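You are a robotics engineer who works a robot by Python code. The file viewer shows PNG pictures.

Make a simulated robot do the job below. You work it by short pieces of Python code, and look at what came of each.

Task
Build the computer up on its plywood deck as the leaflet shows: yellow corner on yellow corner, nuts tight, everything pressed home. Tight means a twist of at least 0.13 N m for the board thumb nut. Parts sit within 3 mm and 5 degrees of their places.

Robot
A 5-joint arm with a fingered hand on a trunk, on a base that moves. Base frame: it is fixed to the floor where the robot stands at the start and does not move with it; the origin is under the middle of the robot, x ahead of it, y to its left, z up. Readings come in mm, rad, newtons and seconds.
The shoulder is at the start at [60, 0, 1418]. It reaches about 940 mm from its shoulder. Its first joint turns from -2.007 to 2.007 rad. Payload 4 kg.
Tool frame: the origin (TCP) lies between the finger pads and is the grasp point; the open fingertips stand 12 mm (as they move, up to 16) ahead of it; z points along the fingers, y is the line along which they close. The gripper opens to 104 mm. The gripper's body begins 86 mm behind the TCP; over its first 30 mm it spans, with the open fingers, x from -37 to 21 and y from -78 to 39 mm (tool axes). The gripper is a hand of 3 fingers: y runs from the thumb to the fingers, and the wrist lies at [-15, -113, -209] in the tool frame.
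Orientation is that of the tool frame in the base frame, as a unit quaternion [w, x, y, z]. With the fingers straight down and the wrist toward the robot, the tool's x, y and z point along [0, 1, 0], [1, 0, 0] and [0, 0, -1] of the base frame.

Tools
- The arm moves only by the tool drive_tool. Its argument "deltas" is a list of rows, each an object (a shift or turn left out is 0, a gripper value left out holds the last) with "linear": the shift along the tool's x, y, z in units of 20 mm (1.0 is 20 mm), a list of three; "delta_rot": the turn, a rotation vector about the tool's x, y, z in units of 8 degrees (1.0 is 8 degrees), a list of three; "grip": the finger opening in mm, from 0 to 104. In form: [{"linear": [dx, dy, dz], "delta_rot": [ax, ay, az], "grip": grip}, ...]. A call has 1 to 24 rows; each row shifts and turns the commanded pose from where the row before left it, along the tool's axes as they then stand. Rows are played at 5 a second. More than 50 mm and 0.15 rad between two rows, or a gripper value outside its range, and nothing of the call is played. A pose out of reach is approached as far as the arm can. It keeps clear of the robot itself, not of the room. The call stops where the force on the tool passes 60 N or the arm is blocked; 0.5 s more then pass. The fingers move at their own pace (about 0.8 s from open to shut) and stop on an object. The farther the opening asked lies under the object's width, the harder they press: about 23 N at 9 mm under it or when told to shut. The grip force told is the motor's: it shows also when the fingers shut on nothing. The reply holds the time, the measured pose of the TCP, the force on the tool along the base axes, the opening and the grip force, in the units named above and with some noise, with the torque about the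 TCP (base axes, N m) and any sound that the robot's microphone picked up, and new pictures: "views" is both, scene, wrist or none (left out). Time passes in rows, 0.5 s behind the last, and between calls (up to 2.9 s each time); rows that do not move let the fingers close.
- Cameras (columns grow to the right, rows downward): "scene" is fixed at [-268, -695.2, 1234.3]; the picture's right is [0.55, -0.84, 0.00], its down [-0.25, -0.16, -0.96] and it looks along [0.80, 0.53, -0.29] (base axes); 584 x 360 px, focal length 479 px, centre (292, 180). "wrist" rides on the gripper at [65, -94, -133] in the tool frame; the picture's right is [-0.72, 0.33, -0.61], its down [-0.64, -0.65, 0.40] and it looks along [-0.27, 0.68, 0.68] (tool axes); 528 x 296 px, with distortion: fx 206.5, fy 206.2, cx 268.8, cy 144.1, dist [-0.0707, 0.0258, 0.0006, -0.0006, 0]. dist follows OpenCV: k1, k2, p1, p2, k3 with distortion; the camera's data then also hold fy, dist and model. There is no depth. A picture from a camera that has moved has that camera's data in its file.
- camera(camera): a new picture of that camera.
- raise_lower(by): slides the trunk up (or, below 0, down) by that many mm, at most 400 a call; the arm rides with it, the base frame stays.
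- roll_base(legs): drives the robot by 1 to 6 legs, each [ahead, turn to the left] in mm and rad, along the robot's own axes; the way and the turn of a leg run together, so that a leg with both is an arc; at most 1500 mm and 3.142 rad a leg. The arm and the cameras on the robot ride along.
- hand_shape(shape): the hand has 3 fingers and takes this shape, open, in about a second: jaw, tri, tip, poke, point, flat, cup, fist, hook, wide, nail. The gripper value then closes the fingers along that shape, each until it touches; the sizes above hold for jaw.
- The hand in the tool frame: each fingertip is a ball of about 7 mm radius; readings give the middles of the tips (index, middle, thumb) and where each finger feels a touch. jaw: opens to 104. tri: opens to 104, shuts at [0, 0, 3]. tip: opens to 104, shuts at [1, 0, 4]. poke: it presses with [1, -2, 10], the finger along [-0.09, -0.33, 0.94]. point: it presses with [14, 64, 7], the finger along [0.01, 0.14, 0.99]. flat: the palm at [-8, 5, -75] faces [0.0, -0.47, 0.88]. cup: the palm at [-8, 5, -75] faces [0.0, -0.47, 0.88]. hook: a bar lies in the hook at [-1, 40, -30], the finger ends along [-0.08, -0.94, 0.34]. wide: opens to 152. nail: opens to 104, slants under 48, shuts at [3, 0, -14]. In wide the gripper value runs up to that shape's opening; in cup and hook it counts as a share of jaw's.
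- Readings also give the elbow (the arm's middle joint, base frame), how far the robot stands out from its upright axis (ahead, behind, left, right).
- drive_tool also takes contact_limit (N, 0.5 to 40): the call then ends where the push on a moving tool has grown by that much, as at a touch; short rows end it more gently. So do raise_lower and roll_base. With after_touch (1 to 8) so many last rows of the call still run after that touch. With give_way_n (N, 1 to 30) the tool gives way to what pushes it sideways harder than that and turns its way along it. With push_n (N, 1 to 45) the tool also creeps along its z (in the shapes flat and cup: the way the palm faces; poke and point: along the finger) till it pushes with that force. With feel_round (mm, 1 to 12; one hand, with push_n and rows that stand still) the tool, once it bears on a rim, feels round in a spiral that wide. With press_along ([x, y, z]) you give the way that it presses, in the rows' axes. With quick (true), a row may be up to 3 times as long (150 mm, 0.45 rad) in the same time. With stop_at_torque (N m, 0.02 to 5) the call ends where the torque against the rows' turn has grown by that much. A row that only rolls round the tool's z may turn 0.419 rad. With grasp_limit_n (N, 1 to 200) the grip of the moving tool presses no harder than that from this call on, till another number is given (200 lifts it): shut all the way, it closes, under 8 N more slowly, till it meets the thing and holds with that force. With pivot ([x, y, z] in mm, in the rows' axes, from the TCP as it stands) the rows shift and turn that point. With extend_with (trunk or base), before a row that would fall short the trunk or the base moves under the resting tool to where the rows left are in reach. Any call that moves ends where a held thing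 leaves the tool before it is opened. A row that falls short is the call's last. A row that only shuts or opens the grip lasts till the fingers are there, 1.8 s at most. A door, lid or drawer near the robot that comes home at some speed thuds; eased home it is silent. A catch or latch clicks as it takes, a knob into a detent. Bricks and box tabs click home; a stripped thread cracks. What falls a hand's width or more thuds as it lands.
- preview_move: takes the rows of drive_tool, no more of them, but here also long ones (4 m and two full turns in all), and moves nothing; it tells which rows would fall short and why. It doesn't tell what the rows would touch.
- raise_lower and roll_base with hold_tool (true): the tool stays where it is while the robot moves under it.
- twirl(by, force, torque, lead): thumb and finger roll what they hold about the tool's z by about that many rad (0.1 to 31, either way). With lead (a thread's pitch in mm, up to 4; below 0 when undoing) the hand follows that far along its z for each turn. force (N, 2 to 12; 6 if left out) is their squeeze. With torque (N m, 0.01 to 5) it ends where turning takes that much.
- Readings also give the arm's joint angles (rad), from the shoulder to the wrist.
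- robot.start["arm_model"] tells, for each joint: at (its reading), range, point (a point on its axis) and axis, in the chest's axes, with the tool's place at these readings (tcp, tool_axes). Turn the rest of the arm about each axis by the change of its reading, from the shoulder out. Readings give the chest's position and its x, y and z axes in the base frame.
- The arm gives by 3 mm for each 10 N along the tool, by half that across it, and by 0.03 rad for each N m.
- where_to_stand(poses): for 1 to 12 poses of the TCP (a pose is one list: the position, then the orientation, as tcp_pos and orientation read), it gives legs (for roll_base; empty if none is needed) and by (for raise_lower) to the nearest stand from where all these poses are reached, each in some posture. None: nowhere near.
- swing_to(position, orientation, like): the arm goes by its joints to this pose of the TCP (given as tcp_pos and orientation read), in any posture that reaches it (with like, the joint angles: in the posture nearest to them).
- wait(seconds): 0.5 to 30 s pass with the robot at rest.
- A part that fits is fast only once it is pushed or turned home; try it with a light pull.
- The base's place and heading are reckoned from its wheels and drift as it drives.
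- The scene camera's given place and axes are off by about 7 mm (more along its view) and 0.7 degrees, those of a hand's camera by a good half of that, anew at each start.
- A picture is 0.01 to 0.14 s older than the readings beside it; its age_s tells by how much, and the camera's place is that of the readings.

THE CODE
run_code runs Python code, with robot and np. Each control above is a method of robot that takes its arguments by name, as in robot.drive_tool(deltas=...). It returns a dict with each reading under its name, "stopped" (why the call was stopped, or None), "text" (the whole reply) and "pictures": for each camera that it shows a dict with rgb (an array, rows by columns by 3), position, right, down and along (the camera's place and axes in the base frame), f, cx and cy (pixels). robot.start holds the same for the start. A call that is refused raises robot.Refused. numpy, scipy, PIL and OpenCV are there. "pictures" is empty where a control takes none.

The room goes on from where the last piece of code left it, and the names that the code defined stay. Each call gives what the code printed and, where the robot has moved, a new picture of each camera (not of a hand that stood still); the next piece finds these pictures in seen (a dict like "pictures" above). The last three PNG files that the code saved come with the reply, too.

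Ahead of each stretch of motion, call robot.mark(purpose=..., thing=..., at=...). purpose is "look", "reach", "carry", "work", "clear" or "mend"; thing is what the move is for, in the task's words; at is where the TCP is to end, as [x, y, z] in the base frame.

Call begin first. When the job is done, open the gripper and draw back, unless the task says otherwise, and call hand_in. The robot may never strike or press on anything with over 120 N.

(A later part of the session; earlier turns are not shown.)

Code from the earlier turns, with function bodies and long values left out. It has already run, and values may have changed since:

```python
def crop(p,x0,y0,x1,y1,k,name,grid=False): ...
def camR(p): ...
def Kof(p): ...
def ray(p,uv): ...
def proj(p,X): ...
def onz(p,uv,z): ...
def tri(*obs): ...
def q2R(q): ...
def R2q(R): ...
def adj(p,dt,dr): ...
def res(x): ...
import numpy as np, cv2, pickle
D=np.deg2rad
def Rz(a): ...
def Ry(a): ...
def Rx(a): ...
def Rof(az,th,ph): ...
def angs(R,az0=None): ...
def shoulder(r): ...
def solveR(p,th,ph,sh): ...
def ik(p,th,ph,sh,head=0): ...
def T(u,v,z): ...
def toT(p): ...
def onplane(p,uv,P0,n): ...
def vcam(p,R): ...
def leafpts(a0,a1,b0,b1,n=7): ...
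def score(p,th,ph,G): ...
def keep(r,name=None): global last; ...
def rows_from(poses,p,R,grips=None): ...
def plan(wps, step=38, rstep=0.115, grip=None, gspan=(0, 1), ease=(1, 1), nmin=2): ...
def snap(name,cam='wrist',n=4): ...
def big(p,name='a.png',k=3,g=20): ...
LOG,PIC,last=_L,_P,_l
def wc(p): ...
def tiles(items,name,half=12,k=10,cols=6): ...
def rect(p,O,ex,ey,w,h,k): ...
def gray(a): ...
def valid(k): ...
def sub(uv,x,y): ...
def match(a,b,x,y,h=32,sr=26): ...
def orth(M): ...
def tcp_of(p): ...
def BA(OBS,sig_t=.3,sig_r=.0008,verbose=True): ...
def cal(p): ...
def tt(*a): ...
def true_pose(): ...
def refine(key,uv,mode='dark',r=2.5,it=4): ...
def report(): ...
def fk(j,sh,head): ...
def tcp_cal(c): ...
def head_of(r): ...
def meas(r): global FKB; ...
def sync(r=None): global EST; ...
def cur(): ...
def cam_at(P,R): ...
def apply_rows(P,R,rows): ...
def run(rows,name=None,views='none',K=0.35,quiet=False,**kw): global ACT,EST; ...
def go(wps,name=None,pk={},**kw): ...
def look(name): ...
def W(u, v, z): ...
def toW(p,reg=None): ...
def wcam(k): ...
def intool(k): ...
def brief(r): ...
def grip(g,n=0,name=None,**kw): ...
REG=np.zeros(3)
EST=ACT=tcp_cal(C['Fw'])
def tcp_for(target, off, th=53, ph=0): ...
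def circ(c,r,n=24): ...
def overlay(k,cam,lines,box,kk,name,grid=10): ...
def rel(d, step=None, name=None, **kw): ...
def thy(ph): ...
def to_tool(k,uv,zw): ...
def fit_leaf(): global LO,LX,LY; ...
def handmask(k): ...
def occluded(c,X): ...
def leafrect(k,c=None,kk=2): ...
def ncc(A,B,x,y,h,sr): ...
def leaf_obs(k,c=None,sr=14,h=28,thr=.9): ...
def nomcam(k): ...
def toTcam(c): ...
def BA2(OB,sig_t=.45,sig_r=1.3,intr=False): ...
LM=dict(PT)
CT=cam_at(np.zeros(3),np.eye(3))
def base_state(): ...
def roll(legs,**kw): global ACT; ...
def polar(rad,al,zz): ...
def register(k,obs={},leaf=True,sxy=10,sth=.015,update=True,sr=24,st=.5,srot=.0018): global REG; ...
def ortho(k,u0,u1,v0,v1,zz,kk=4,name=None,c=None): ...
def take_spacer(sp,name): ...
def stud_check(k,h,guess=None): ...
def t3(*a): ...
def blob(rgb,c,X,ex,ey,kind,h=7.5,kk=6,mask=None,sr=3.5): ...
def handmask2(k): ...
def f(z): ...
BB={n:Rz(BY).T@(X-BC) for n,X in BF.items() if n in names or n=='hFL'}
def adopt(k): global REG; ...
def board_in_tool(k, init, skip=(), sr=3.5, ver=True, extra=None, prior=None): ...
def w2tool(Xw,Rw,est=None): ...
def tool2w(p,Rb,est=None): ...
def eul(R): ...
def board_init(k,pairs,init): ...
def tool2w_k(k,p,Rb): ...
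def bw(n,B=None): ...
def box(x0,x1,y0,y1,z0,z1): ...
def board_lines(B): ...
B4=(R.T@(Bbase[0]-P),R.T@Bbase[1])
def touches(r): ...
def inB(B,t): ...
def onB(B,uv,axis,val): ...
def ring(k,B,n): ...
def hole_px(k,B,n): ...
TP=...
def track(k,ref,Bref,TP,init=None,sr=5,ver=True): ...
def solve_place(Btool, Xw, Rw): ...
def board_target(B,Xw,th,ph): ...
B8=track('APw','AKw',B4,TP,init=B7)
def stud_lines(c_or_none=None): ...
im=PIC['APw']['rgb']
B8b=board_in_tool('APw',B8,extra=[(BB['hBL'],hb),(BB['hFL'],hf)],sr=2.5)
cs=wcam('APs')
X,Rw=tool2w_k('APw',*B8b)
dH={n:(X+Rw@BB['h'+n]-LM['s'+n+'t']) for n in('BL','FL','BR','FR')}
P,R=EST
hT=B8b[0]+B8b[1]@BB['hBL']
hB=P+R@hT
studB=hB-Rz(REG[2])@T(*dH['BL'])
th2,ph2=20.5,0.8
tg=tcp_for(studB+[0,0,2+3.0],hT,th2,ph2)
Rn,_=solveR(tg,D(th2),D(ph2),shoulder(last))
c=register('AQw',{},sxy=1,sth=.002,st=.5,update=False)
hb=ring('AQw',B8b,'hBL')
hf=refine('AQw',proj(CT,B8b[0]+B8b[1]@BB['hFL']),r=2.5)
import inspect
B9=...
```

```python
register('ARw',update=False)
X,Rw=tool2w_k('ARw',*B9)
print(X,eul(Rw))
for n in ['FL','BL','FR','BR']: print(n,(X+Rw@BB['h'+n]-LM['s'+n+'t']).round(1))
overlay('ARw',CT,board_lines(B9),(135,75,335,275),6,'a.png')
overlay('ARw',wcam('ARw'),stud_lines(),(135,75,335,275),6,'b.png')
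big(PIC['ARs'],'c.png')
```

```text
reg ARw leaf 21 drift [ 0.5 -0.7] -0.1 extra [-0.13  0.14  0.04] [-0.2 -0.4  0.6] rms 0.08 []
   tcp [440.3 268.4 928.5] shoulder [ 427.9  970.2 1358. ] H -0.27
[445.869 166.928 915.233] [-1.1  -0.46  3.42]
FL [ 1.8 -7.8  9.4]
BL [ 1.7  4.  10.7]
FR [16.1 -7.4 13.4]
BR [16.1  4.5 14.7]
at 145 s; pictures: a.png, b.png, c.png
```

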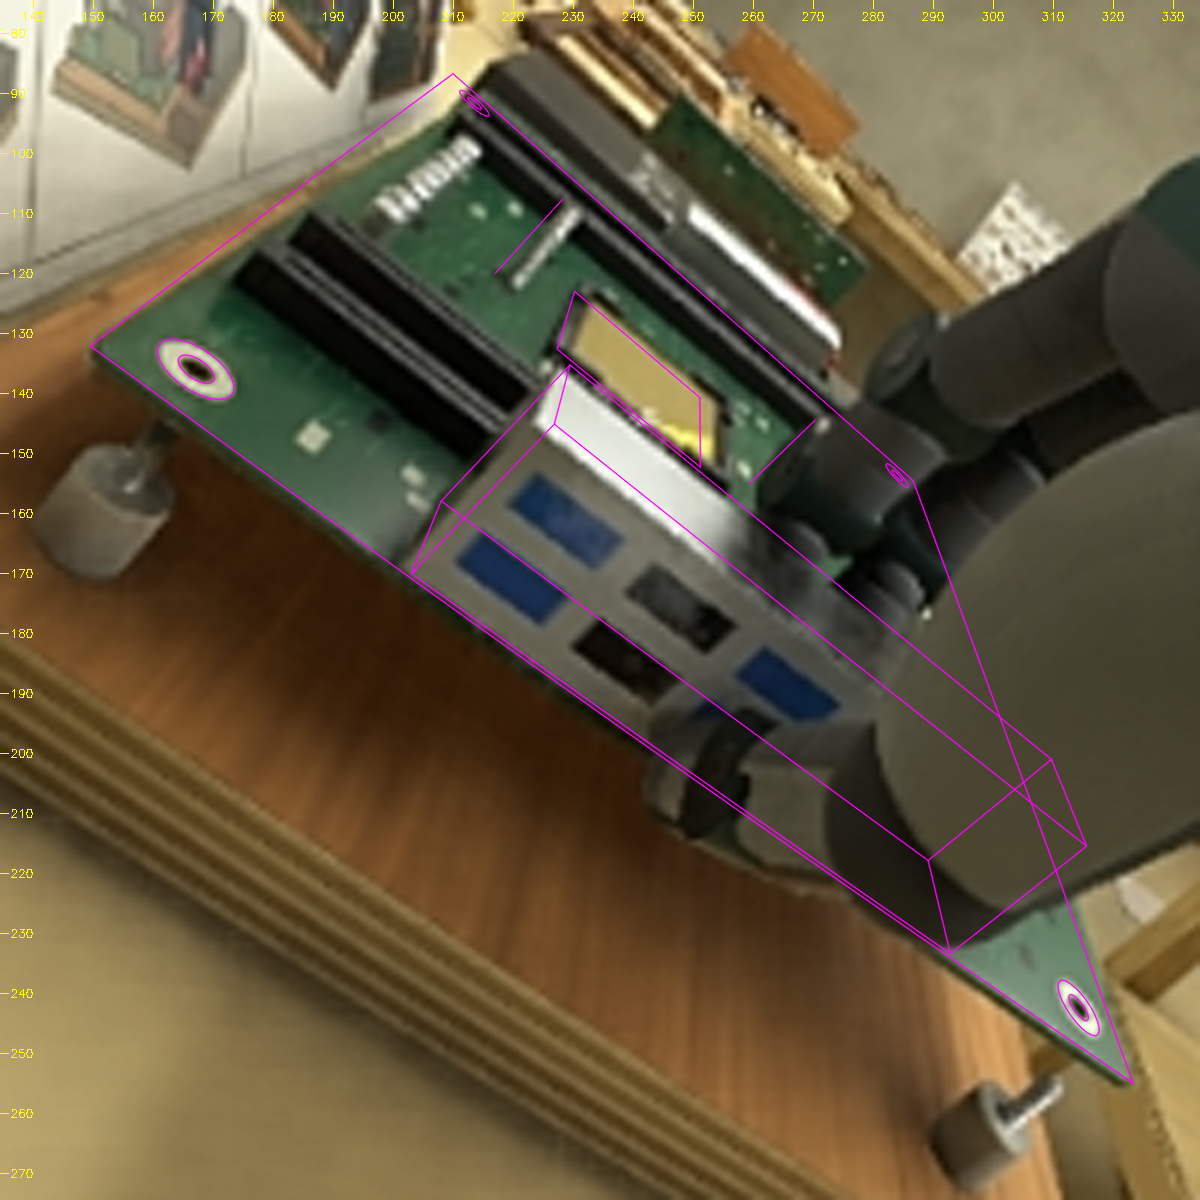

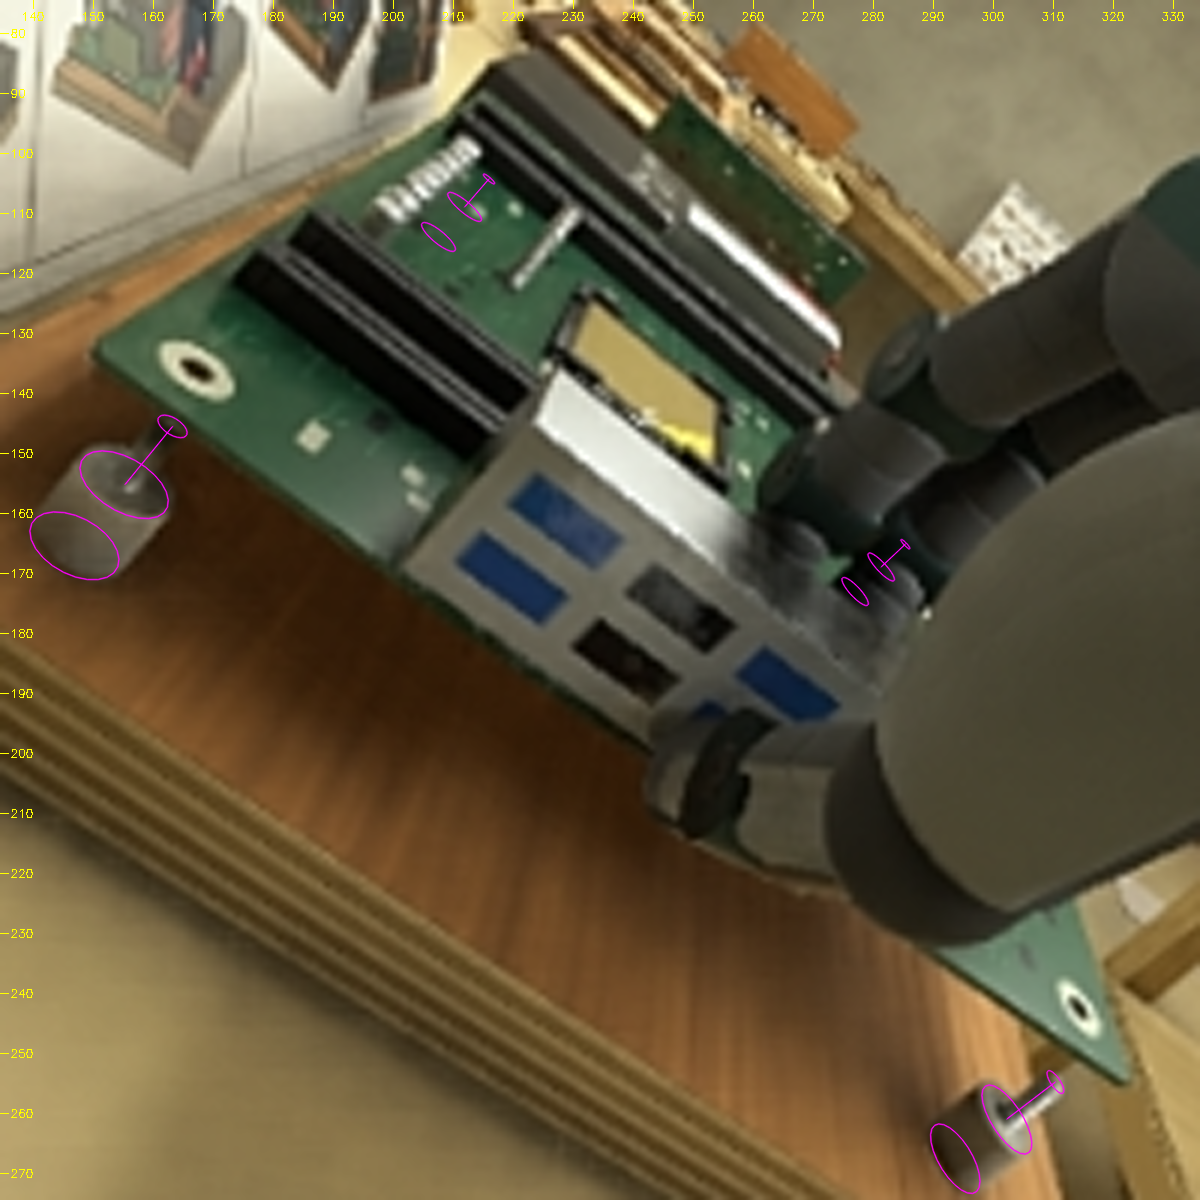

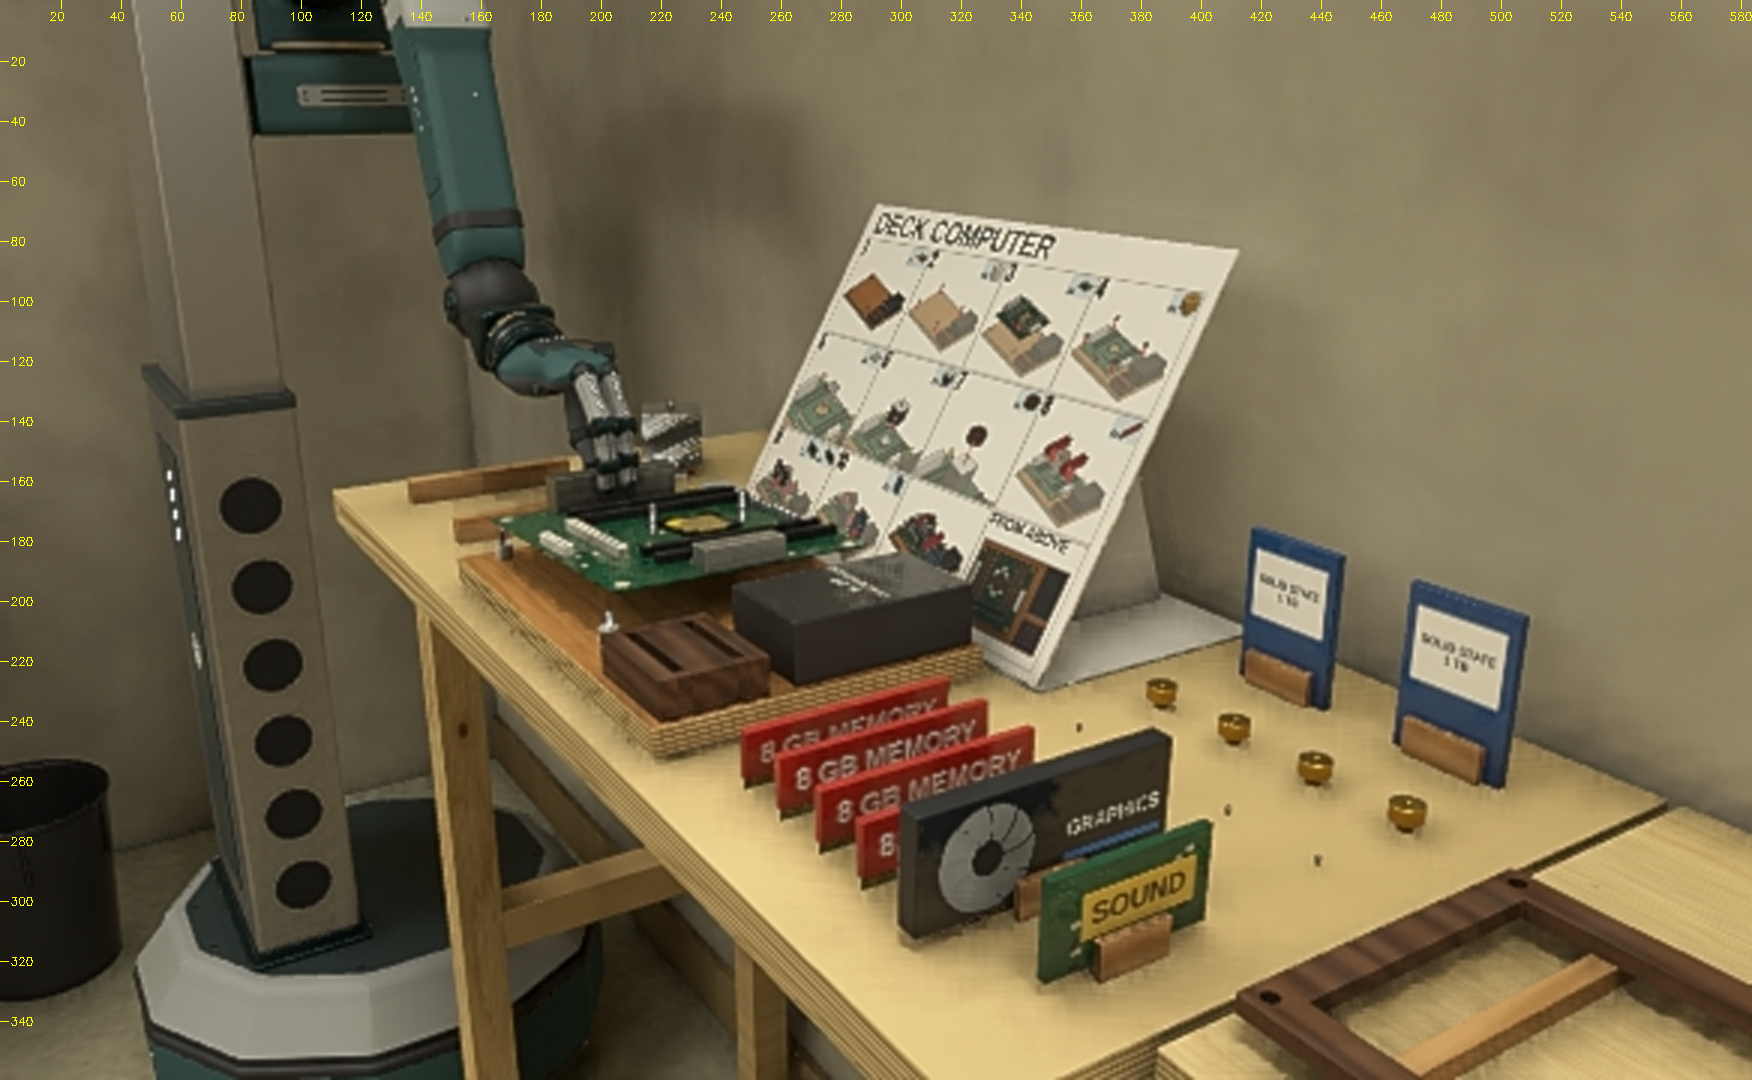

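```python
pairs=[('hBL',(167.3,136.2)),('hFL',(314.3,242.5)),((58,0,0),(220.3,122)),((58,0,21),(230.5,109.5)),((-14,0,21),(271.5,145)),((95,114,0),(150,133)),((-95,114,0),(322.5,254.7))]
Bi=board_init('ARw',pairs,B9)
B9=board_in_tool('ARw',Bi,extra=[(BB['hBL'],(167.3,136.2)),(BB['hFL'],(314.3,242.5))])
try:
    B9t=track('ARw','AKw',B4,TP,B9)
except Exception as e: print(e); B9t=B9
for B in (Bi,B9,B9t):
    X,Rw=tool2w_k('ARw',*B)
    print(X.round(1),eul(Rw),[(n,(X+Rw@BB['h'+n]-LM['s'+n+'t']).round(1)) for n in ['FL','BL','FR','BR']])
overlay('ARw',CT,board_lines(B9t)+[(np.array([B9t[0]+B9t[1]@v]),1) for v in BB.values()],(135,75,335,275),6,'a.png')
```

```text
init res 0.78
board ARw n 9 good 9 med 0.11 shift [-0.04 -0.31 -0.9 ] turn deg [-0.06  0.    0.07] sd [0.11 0.16 0.21 1.4  1.67 0.97]
track ARw n 18 med 0.09 max 0.34 rel shift [2.83 0.73 0.53] turn [-1.    1.51  1.28] sd [0.07 0.17 0.22 0.75 1.23 0.75]
[441.7 162.7 915.5] [-2.56  1.05  0.83] [('FL', array([ 2.2, -8. ,  9.2])), ('BL', array([ 2.4, -4.1,  6.1])), ('FR', array([ 7.2, -7.8, 18.5])), ('BR', array([ 7.4, -3.7, 15.3]))]
[441.7 163.4 916.1] [-2.62  1.01  0.77] [('FL', array([ 2.3, -7.2,  9.6])), ('BL', array([ 2.4, -3.4,  6.6])), ('FR', array([ 7. , -6.9, 19.1])), ('BR', array([ 7.3, -3.1, 16.1]))]
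[441.1 163.3 916.4] [-2.59  0.58  0.84] [('FL', array([ 1.6, -7.4,  9.4])), ('BL', array([ 1.7, -3.4,  7.6])), ('FR', array([ 6.5, -7.2, 18.8])), ('BR', array([ 6.8, -3.1, 17. ]))]
at 145 s; pictures: a.png
```

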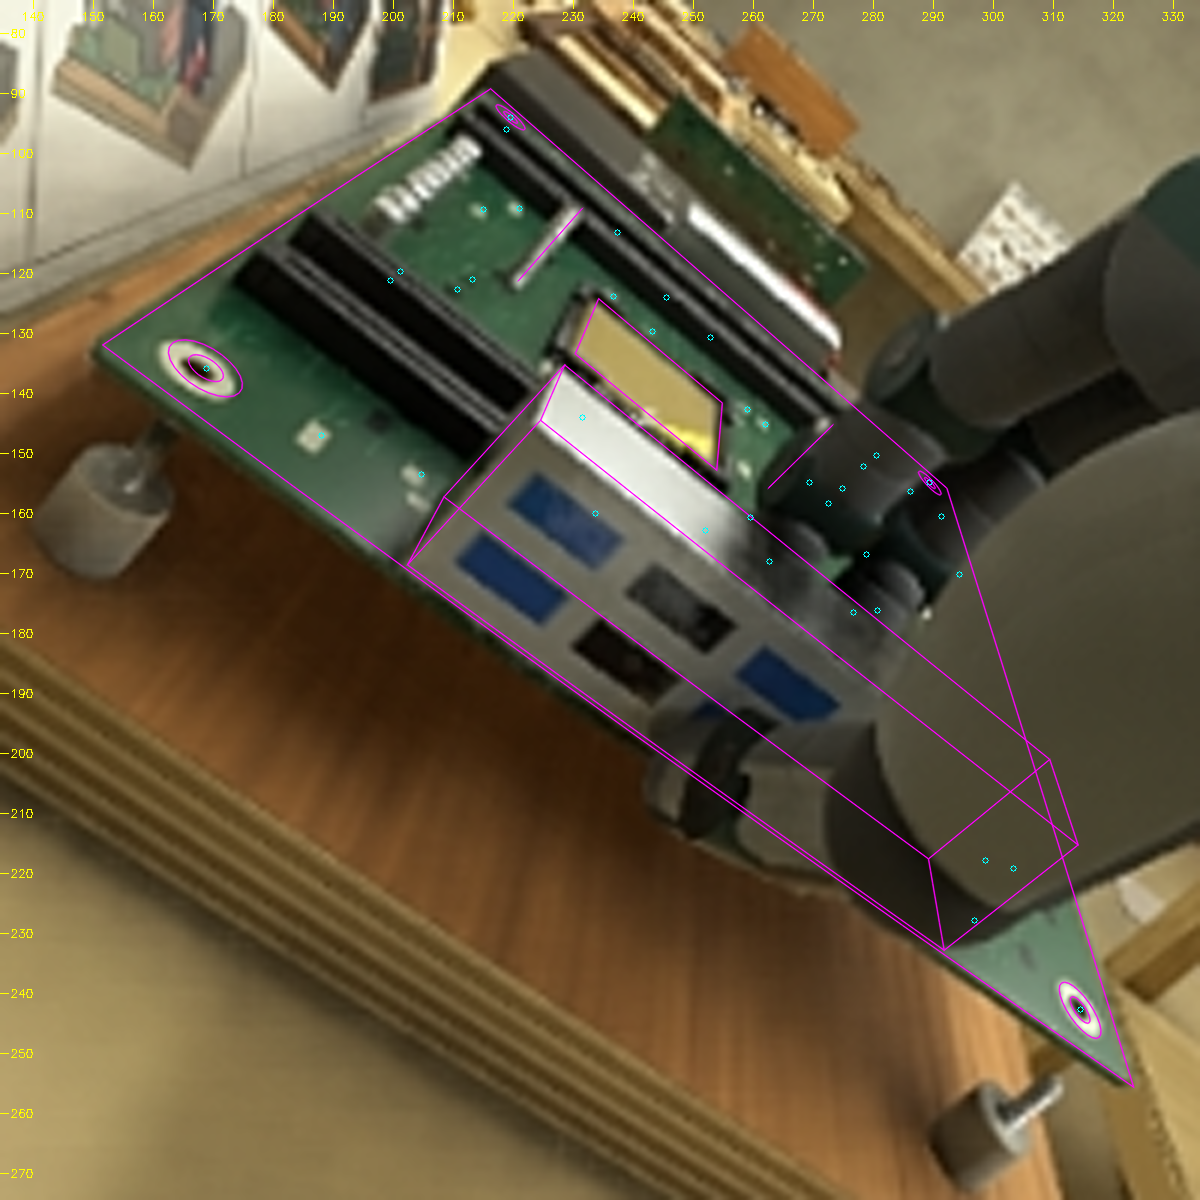

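```python
print(type(TP),len(TP)); print(TP)
import dis
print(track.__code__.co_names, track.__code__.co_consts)
Bx=track('ARw','ARw',B9,TP,B9t); print(Bx[0]-B9[0])
overlay('ARw',CT,board_lines(B9)+[(np.array([B9[0]+B9[1]@v]),1) for v in BB.values()],(135,75,335,275),6,'a.png')
```

```text
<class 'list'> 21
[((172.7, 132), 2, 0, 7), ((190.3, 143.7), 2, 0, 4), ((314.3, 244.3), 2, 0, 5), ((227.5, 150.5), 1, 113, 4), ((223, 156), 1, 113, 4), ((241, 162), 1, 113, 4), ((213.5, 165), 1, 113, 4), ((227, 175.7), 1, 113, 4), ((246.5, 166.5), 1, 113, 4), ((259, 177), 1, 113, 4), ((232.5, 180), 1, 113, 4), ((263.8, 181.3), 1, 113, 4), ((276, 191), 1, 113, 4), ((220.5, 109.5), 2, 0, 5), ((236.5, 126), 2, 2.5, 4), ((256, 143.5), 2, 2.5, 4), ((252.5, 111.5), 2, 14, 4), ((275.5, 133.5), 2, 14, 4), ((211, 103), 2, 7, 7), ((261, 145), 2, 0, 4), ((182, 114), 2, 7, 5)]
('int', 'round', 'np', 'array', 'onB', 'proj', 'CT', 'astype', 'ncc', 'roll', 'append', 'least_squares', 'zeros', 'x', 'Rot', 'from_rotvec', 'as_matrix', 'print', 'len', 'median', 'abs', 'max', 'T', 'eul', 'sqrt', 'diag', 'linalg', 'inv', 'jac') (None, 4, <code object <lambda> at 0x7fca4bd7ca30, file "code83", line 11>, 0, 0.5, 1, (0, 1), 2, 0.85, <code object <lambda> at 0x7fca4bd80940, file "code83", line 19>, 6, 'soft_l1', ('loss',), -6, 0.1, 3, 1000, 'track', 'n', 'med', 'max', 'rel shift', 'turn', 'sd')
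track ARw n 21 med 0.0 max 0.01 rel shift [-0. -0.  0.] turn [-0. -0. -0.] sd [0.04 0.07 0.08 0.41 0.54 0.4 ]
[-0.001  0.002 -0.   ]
at 145 s; pictures: a.png
```

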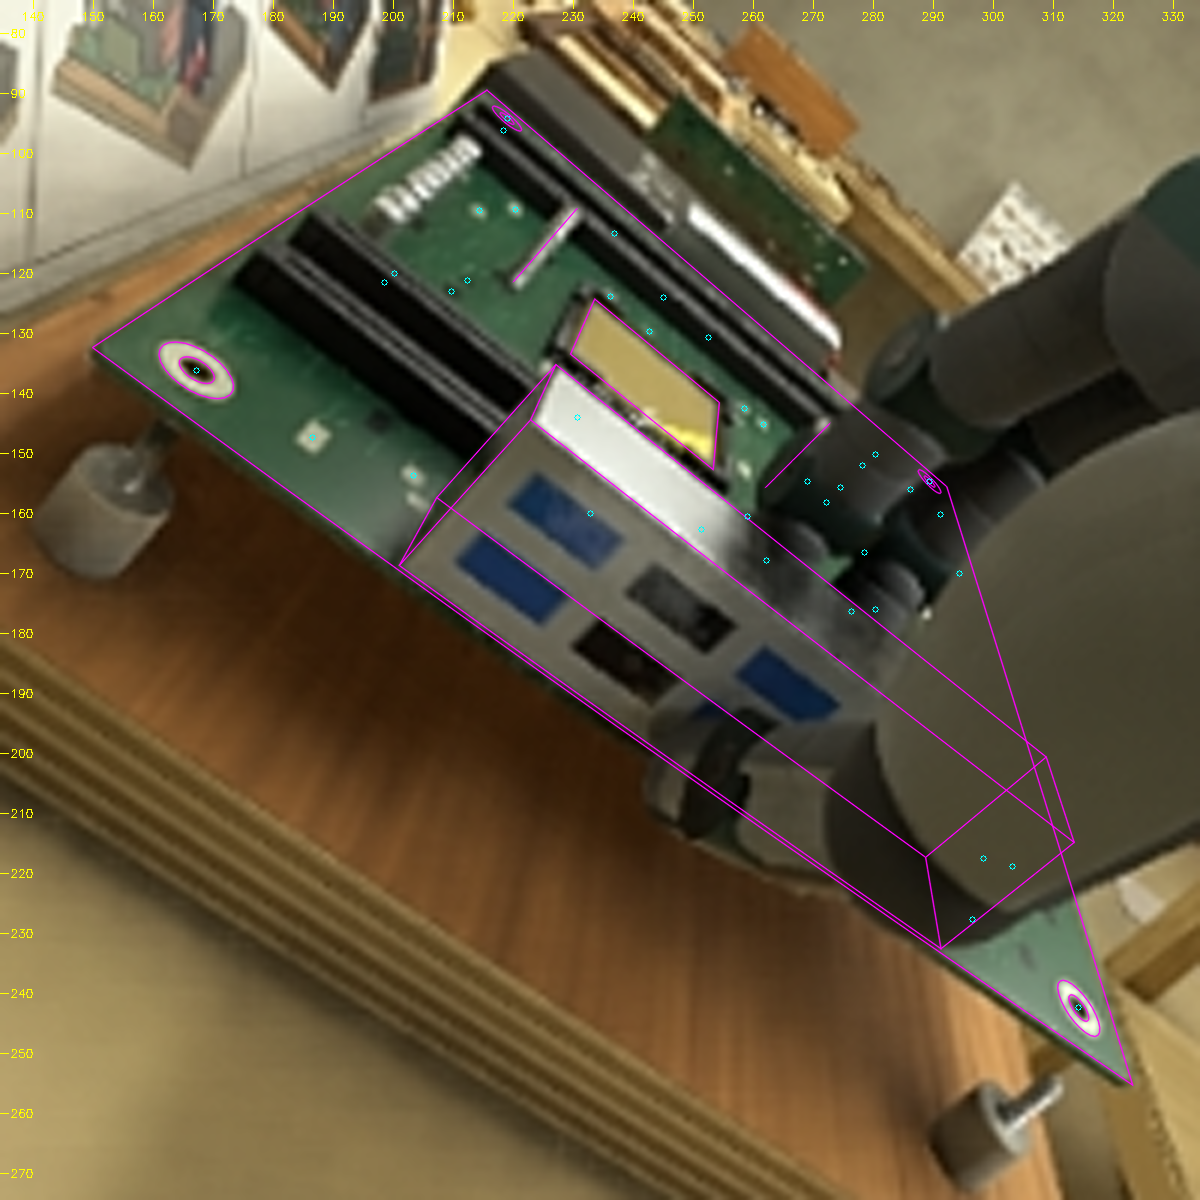

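```python
TP2=[((167.3,136.2),2,0,7),((186.7,147.3),2,0,4),((203.5,155),2,0,4),((314.3,242.5),2,0,5),((224.5,154),1,113,4),((220,159),1,113,4),((238,164.5),1,113,4),((210.5,168),1,113,4),((224.5,178),1,113,4),((243.5,168.5),1,113,4),((257,178.5),1,113,4),((230,182),1,113,4),((262,182.5),1,113,4),((274,192),1,113,4),((217.5,109.5),2,0,5),((233,125),2,2.5,4),((254.5,142),2,2.5,4),((249.5,110),2,14,4),((273.5,131),2,14,4),((207,104),2,7,7),((260,144),2,0,4),((178,116),2,7,5)]
def bstate(k,init,show=True):
    register(k,update=False)
    B=track(k,'ARw',B9,TP2,init,sr=7); B=track(k,'ARw',B9,TP2,B,sr=3,ver=False)
    X,Rw=tool2w_k(k,*B); off={n:(X+Rw@BB['h'+n]-LM['s'+n+'t']) for n in ['FL','BL','FR','BR']}
    print(X.round(1),eul(Rw),{n:list(o.round(1)) for n,o in off.items()})
    return B,off
robot.mark(purpose='carry',thing='board',at=list(W(437.5,274,910)))
rel((-2.3,3.5,-2.5),name='AS',pk=dict(nmin=4),contact_limit=3)
B10,off=bstate('ASw',B9)
overlay('ASw',wcam('ASw'),stud_lines(),(135,110,215,180),12,'a.png')
overlay('ASw',wcam('ASw'),stud_lines(),(275,215,345,285),12,'b.png')
```

```text
t 146.4 az,th,ph [-90.4  20.6   0.6] F [-0.3 -0.6 -3.4] M [ 0.338  0.024 -0.01 ] gap 16.3 gf 23.0 
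   | touch: [[8.0, 10.4, 0.5], [-9.5, 11.3, 0.9], [0.2, -14.1, 4.9]]
   rows 4 est [437.7 271.1 926.1] meas-cmd [ 1.2 -0.   0.3] [-0.09  0.16  0.1 ] tips [[8.1, 14.4, 4.7], [-10.4, 14.6, 4.7], [0.7, -18.1, 3.1]]
reg ASw leaf 20 drift [ 1.3 -0.2] -0.15 extra [-0.22  0.22  0.06] [0.3 0.1 1. ] rms 0.08 []
   tcp [438.3 271.5 926.1] shoulder [ 427.8  970.2 1358. ] H -0.27
track ASw n 22 med 0.04 max 0.75 rel shift [-0.69  0.1   0.12] turn [-0.05 -0.09 -0.48] sd [0.05 0.09 0.1  0.58 0.65 0.52]
[438.8 166.7 913.5] [-2.65  0.95  0.17] {'FL': [np.float64(0.5), np.float64(-3.0), np.float64(6.9)], 'BL': [np.float64(0.6), np.float64(-1.0), np.float64(4.1)], 'FR': [np.float64(3.0), np.float64(-2.8), np.float64(16.5)], 'BR': [np.float64(3.3), np.float64(-0.7), np.float64(13.7)]}
at 146 s; pictures: scene, wrist, a.png, b.png
```

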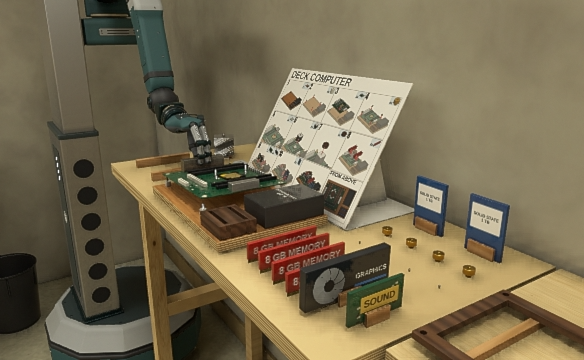

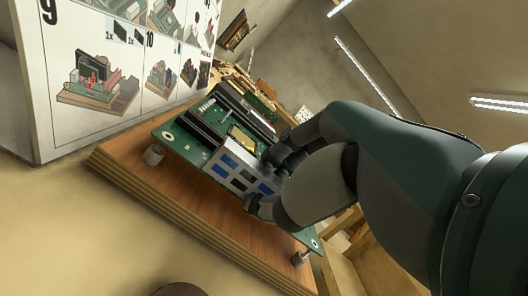

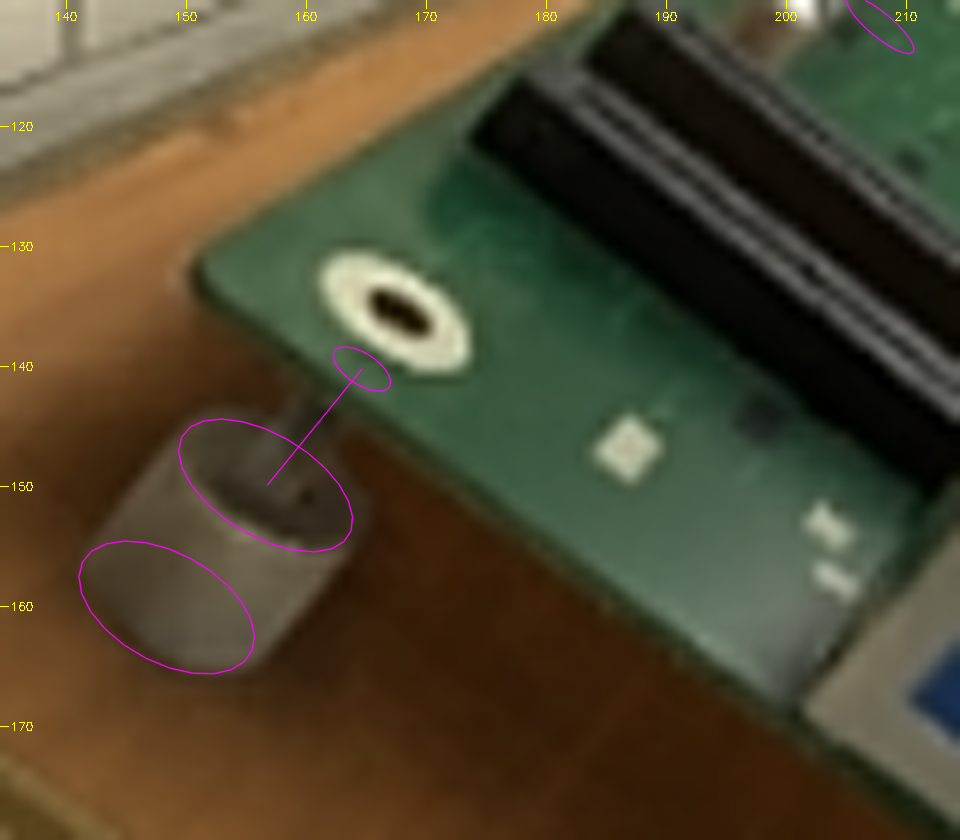

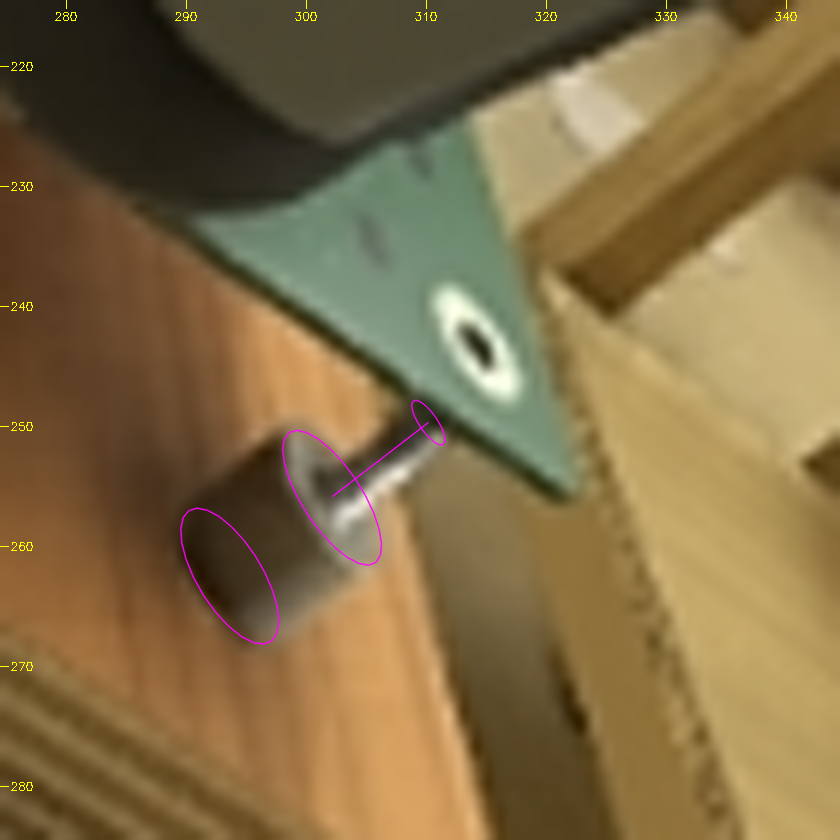

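```python
def relw(ds,name=None,pk={},dang=None,**kw):
    p,R,a=cur(); wps=[]
    for i,d in enumerate(ds):
        da=(0,0) if dang is None else dang[i]
        wps.append((p+Rz(REG[2])@T(*d),np.rad2deg(a[1])+da[0],np.rad2deg(a[2])+da[1]))
    return go(wps,name,pk=pk,**kw)
relw([(-0.5,1.0,-0.6),(-0.5,1.0,-4.5)],name='AT',pk=dict(step=1.0),contact_limit=2)
B11,off=bstate('ATw',B10)
overlay('ATw',wcam('ATw'),stud_lines(),(135,110,215,180),12,'a.png')
overlay('ATw',wcam('ATw'),stud_lines(),(275,215,345,285),12,'b.png')
```

```text
t 148.3 az,th,ph [-90.5  20.5   0.8] F [ 0.4 -0.4 -3.4] M [ 0.324 -0.047 -0.03 ] gap 16.8 gf 23.0 
   | touch: [[4.6, 13.9, 0.2], [-8.1, 8.8, -0.1], [4.5, -12.8, 4.6]]
   rows 7 est [437.7 272.7 921.7] meas-cmd [1.3 1.7 0.2] [-0.06 -0.02  0.06] tips [[3.1, 14.8, 4.2], [-9.8, 12.8, 3.0], [5.1, -16.9, 3.1]]
reg ATw leaf 18 drift [ 1.2 -0.8] -0.11 extra [-0.12  0.13  0.04] [-0.7 -0.6 -0. ] rms 0.09 []
   tcp [437.8 273.6 921.7] shoulder [ 427.9  970.3 1358. ] H -0.27
track ATw n 4 med 0.12 max 1.83 rel shift [ 8.3  -2.67  3.45] turn [-1.18  4.57  2.85] sd [ 4.12  2.67  3.23 36.46 28.95 20.55]
[449.7 165.8 916.4] [-5.67  5.26  4.36] {'FL': [np.float64(3.9), np.float64(-10.5), np.float64(11.4)], 'BL': [np.float64(2.9), np.float64(3.2), np.float64(-4.8)], 'FR': [np.float64(22.5), np.float64(-8.8), np.float64(31.2)], 'BR': [np.float64(21.6), np.float64(5.0), np.float64(15.0)]}
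at 148 s; pictures: scene, wrist, a.png, b.png
```

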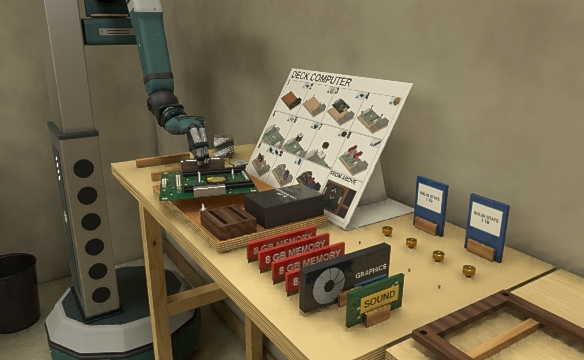

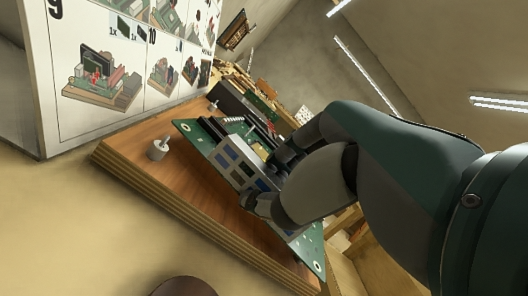

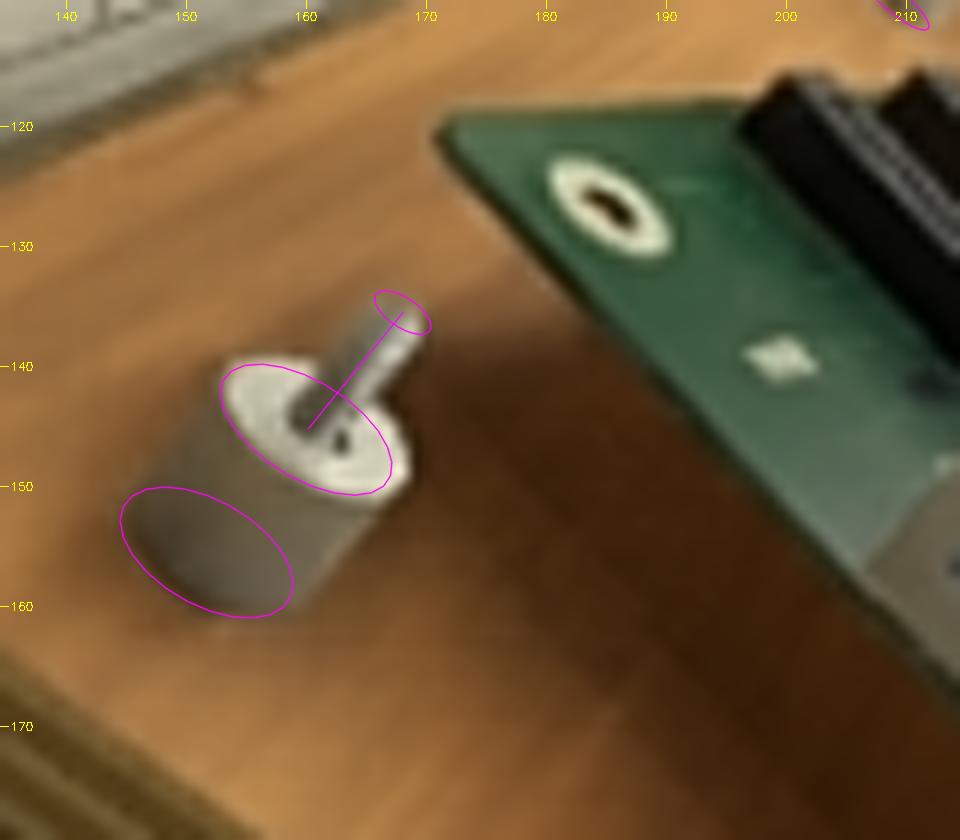

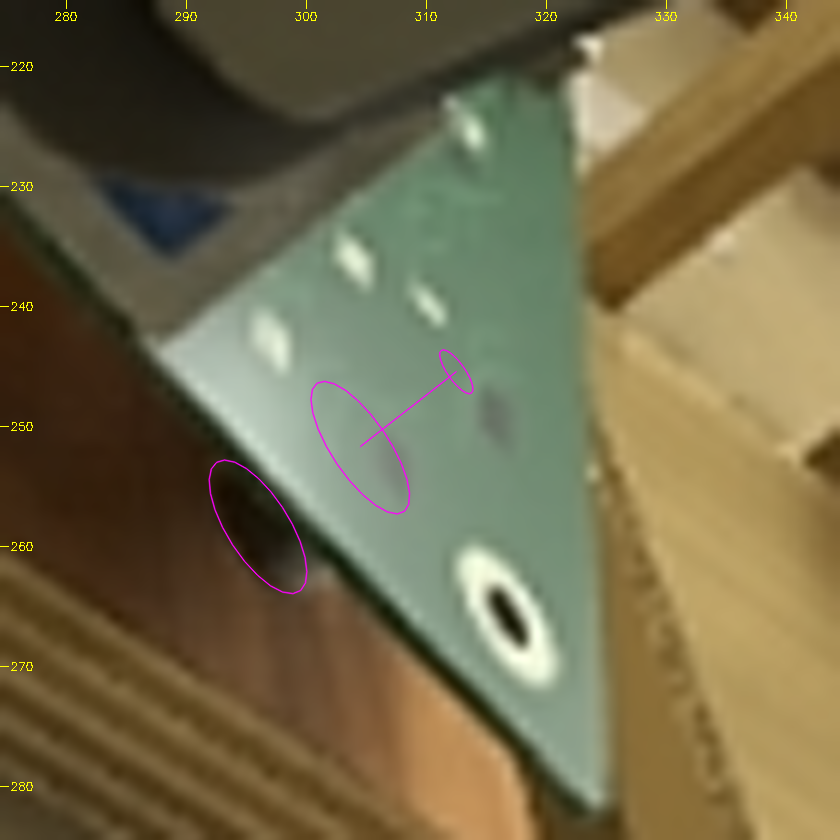

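```python
crop(PIC['ATw'],150,85,350,295,6,'a.png',10)
crop(PIC['ATs'],130,130,330,260,7,'b.png',10)
print(last['text'])
```

```text
time_s: 148.3
tcp_pos: [523.8, 79.4, 922.3]
orientation: [0.275, 0.94, -0.197, -0.051]
force: [0.2, -0.5, -3.4]
moment: [0.28, -0.17, -0.03]
finger_gap: 16.8
grip_force: 23.0
shape: wide
fingertips: [[3.1, 14.8, 4.2], [-9.8, 12.8, 3.0], [5.1, -16.9, 3.1]]
touch: [[4.6, 13.9, 0.2], [-8.1, 8.8, -0.1], [4.5, -12.8, 4.6]]
joint angles: [1.574, 1.449, 0.0, 1.372, 0.0, -0.892, 0.014]
elbow: [647.2, 411.0, 1362.0]
joints allow a turn about the tool's z of: [0.0, 0.0]
trunk travel left (down, up): [-871.0, 119.0]
robot x, y, heading: [727.3, 751.7, -0.405]
stands out: [286.0, 286.0, 326.0, 729.0]
chest position: [727.4, 749.8, 1357.9]
chest axes: [[0.9208, -0.3901, 0.0], [0.3901, 0.9208, 0.0005], [-0.0002, -0.0004, 1.0]]
at 148 s; pictures: a.png, b.png
```

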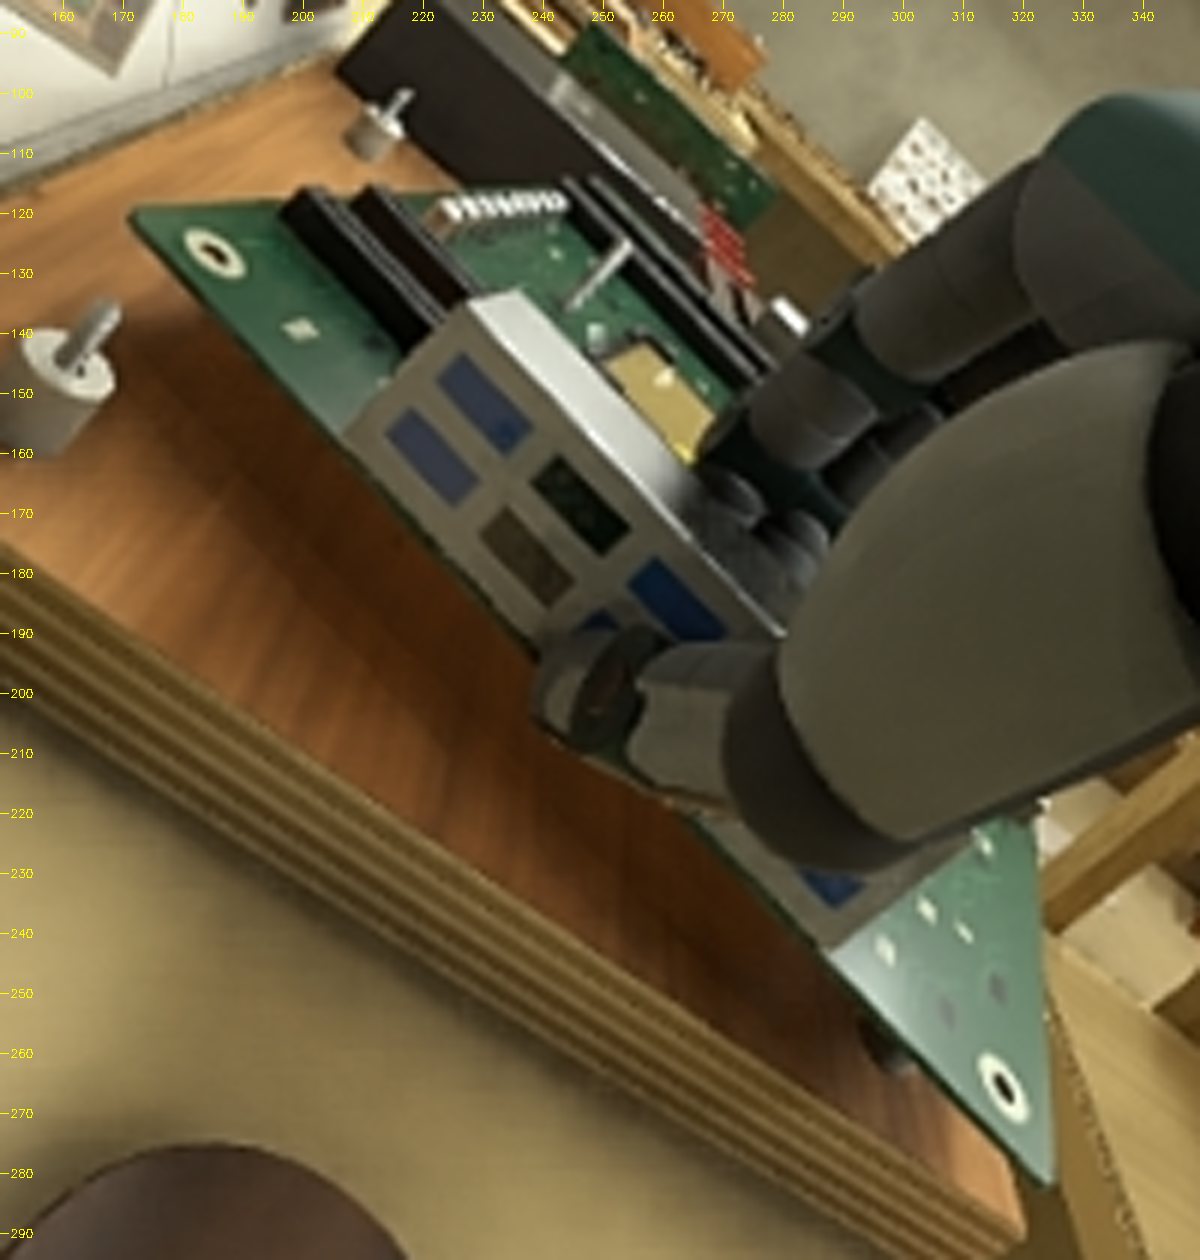

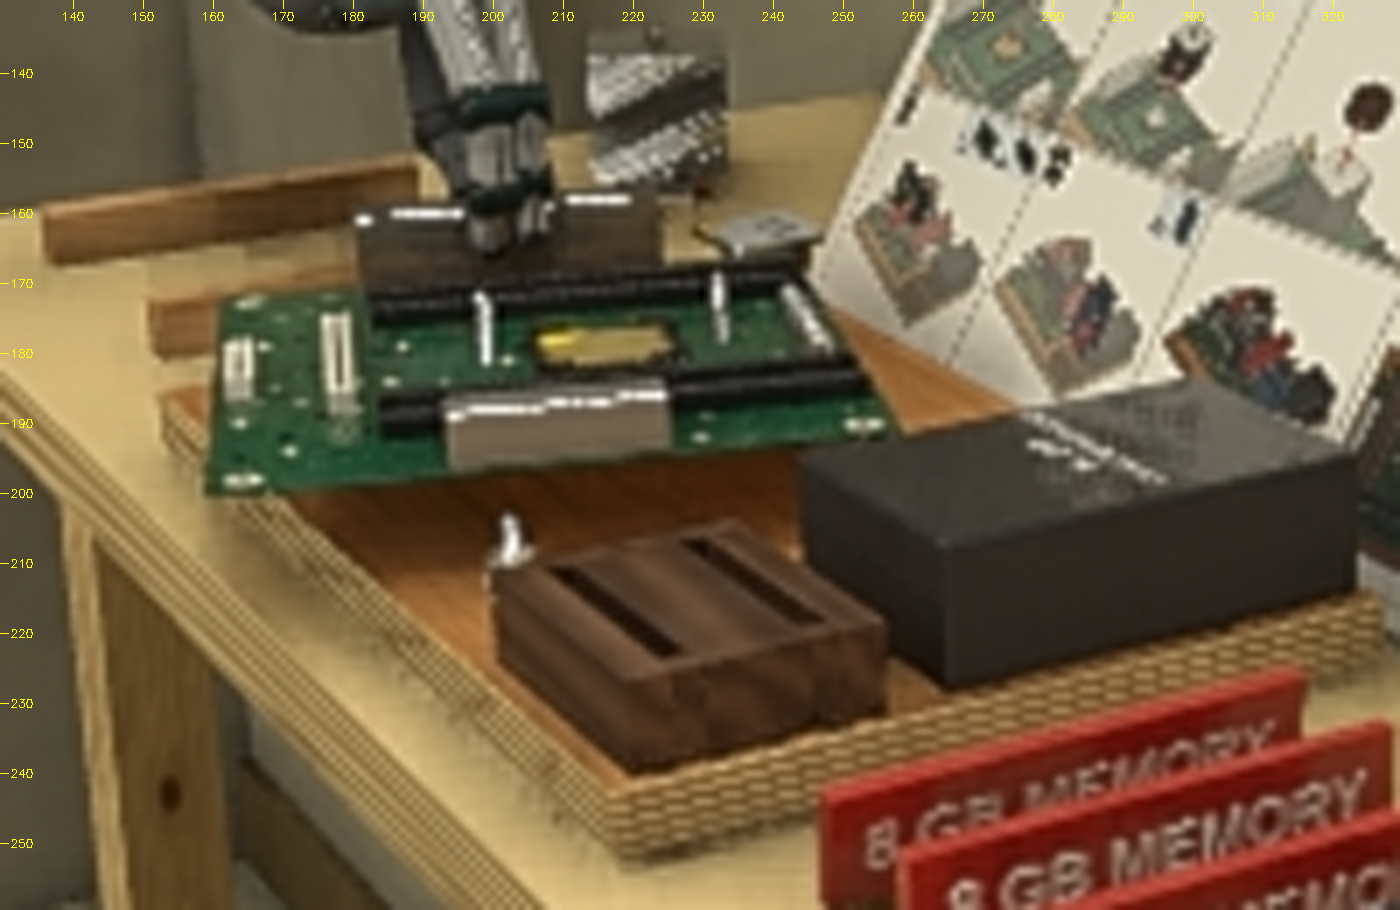

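```python
look('AU')
print(np.abs(PIC['AUw']['rgb'].astype(int)-PIC['ATw']['rgb']).mean())
pairs=[('hBL',(185.2,126.6)),('hFL',(316.8,265.8)),((58,0,0),(243.7,136)),((58,0,21),(254.2,124.5)),('l0',(199.5,139.3)),((95,114,0),(171.3,119)),((-95,114,0),(324.5,281.5)),((50,113,27.5),(227.8,134.5)),((50,113,0),(206.5,157)),((-50,113,0),(287.5,243.5))]
Bi=board_init('ATw',pairs,B10)
B11=board_in_tool('ATw',Bi,extra=[(BB['hBL'],(185.2,126.6)),(BB['hFL'],(316.8,265.8))])
for B in (Bi,B11):
    X,Rw=tool2w_k('ATw',*B)
    print(X.round(1),eul(Rw),[(n,(X+Rw@BB['h'+n]-LM['s'+n+'t']).round(1)) for n in ['FL','BL','FR','BR']])
overlay('AUw',CT,board_lines(B11)+[(np.array([B11[0]+B11[1]@v]),1) for v in BB.values()],(150,85,350,295),6,'a.png')
print(last['text'])
```

```text
1.4321700962325963
init res 0.71
board ATw n 6 good 6 med 0.04 shift [-0.59 -0.28 -0.83] turn deg [-0.15 -0.63  0.22] sd [0.15 0.13 0.2  1.88 2.5  1.46]
[405.4 173.8 909.8] [ -2.67  -0.55 -18.66] [('FL', array([ 5.2, 25.9,  0.5])), ('BL', array([ -3.6, -26.9,   3.4])), ('FR', array([-59.5,  37.2,   9.7])), ('BR', array([-68.2, -15.6,  12.6]))]
[404.8 174.5 910.3] [ -2.88  -0.14 -19.17] [('FL', array([ 5.7, 27. ,  1.1])), ('BL', array([ -3.6, -27.2,   2.9])), ('FR', array([-60.7,  38.9,  11.3])), ('BR', array([-69.9, -15.3,  13.1]))]
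time_s: 148.3
tcp_pos: [523.8, 79.4, 922.3]
orientation: [0.275, 0.94, -0.197, -0.051]
force: [0.2, -0.5, -3.4]
moment: [0.28, -0.17, -0.03]
finger_gap: 16.8
grip_force: 23.0
shape: wide
fingertips: [[3.1, 14.8, 4.2], [-9.8, 12.8, 3.0], [5.1, -16.9, 3.1]]
touch: [[4.6, 13.9, 0.2], [-8.1, 8.8, -0.1], [4.5, -12.8, 4.6]]
joint angles: [1.574, 1.449, 0.0, 1.372, 0.0, -0.892, 0.014]
elbow: [647.2, 411.0, 1362.0]
joints allow a turn about the tool's z of: [0.0, 0.0]
trunk travel left (down, up): [-871.0, 119.0]
robot x, y, heading: [727.3, 751.7, -0.405]
stands out: [286.0, 286.0, 326.0, 729.0]
chest position: [727.4, 749.8, 1357.9]
chest axes: [[0.9208, -0.3901, 0.0], [0.3901, 0.9208, 0.0005], [-0.0002, -0.0004, 1.0]]
at 148 s; pictures: a.png
```

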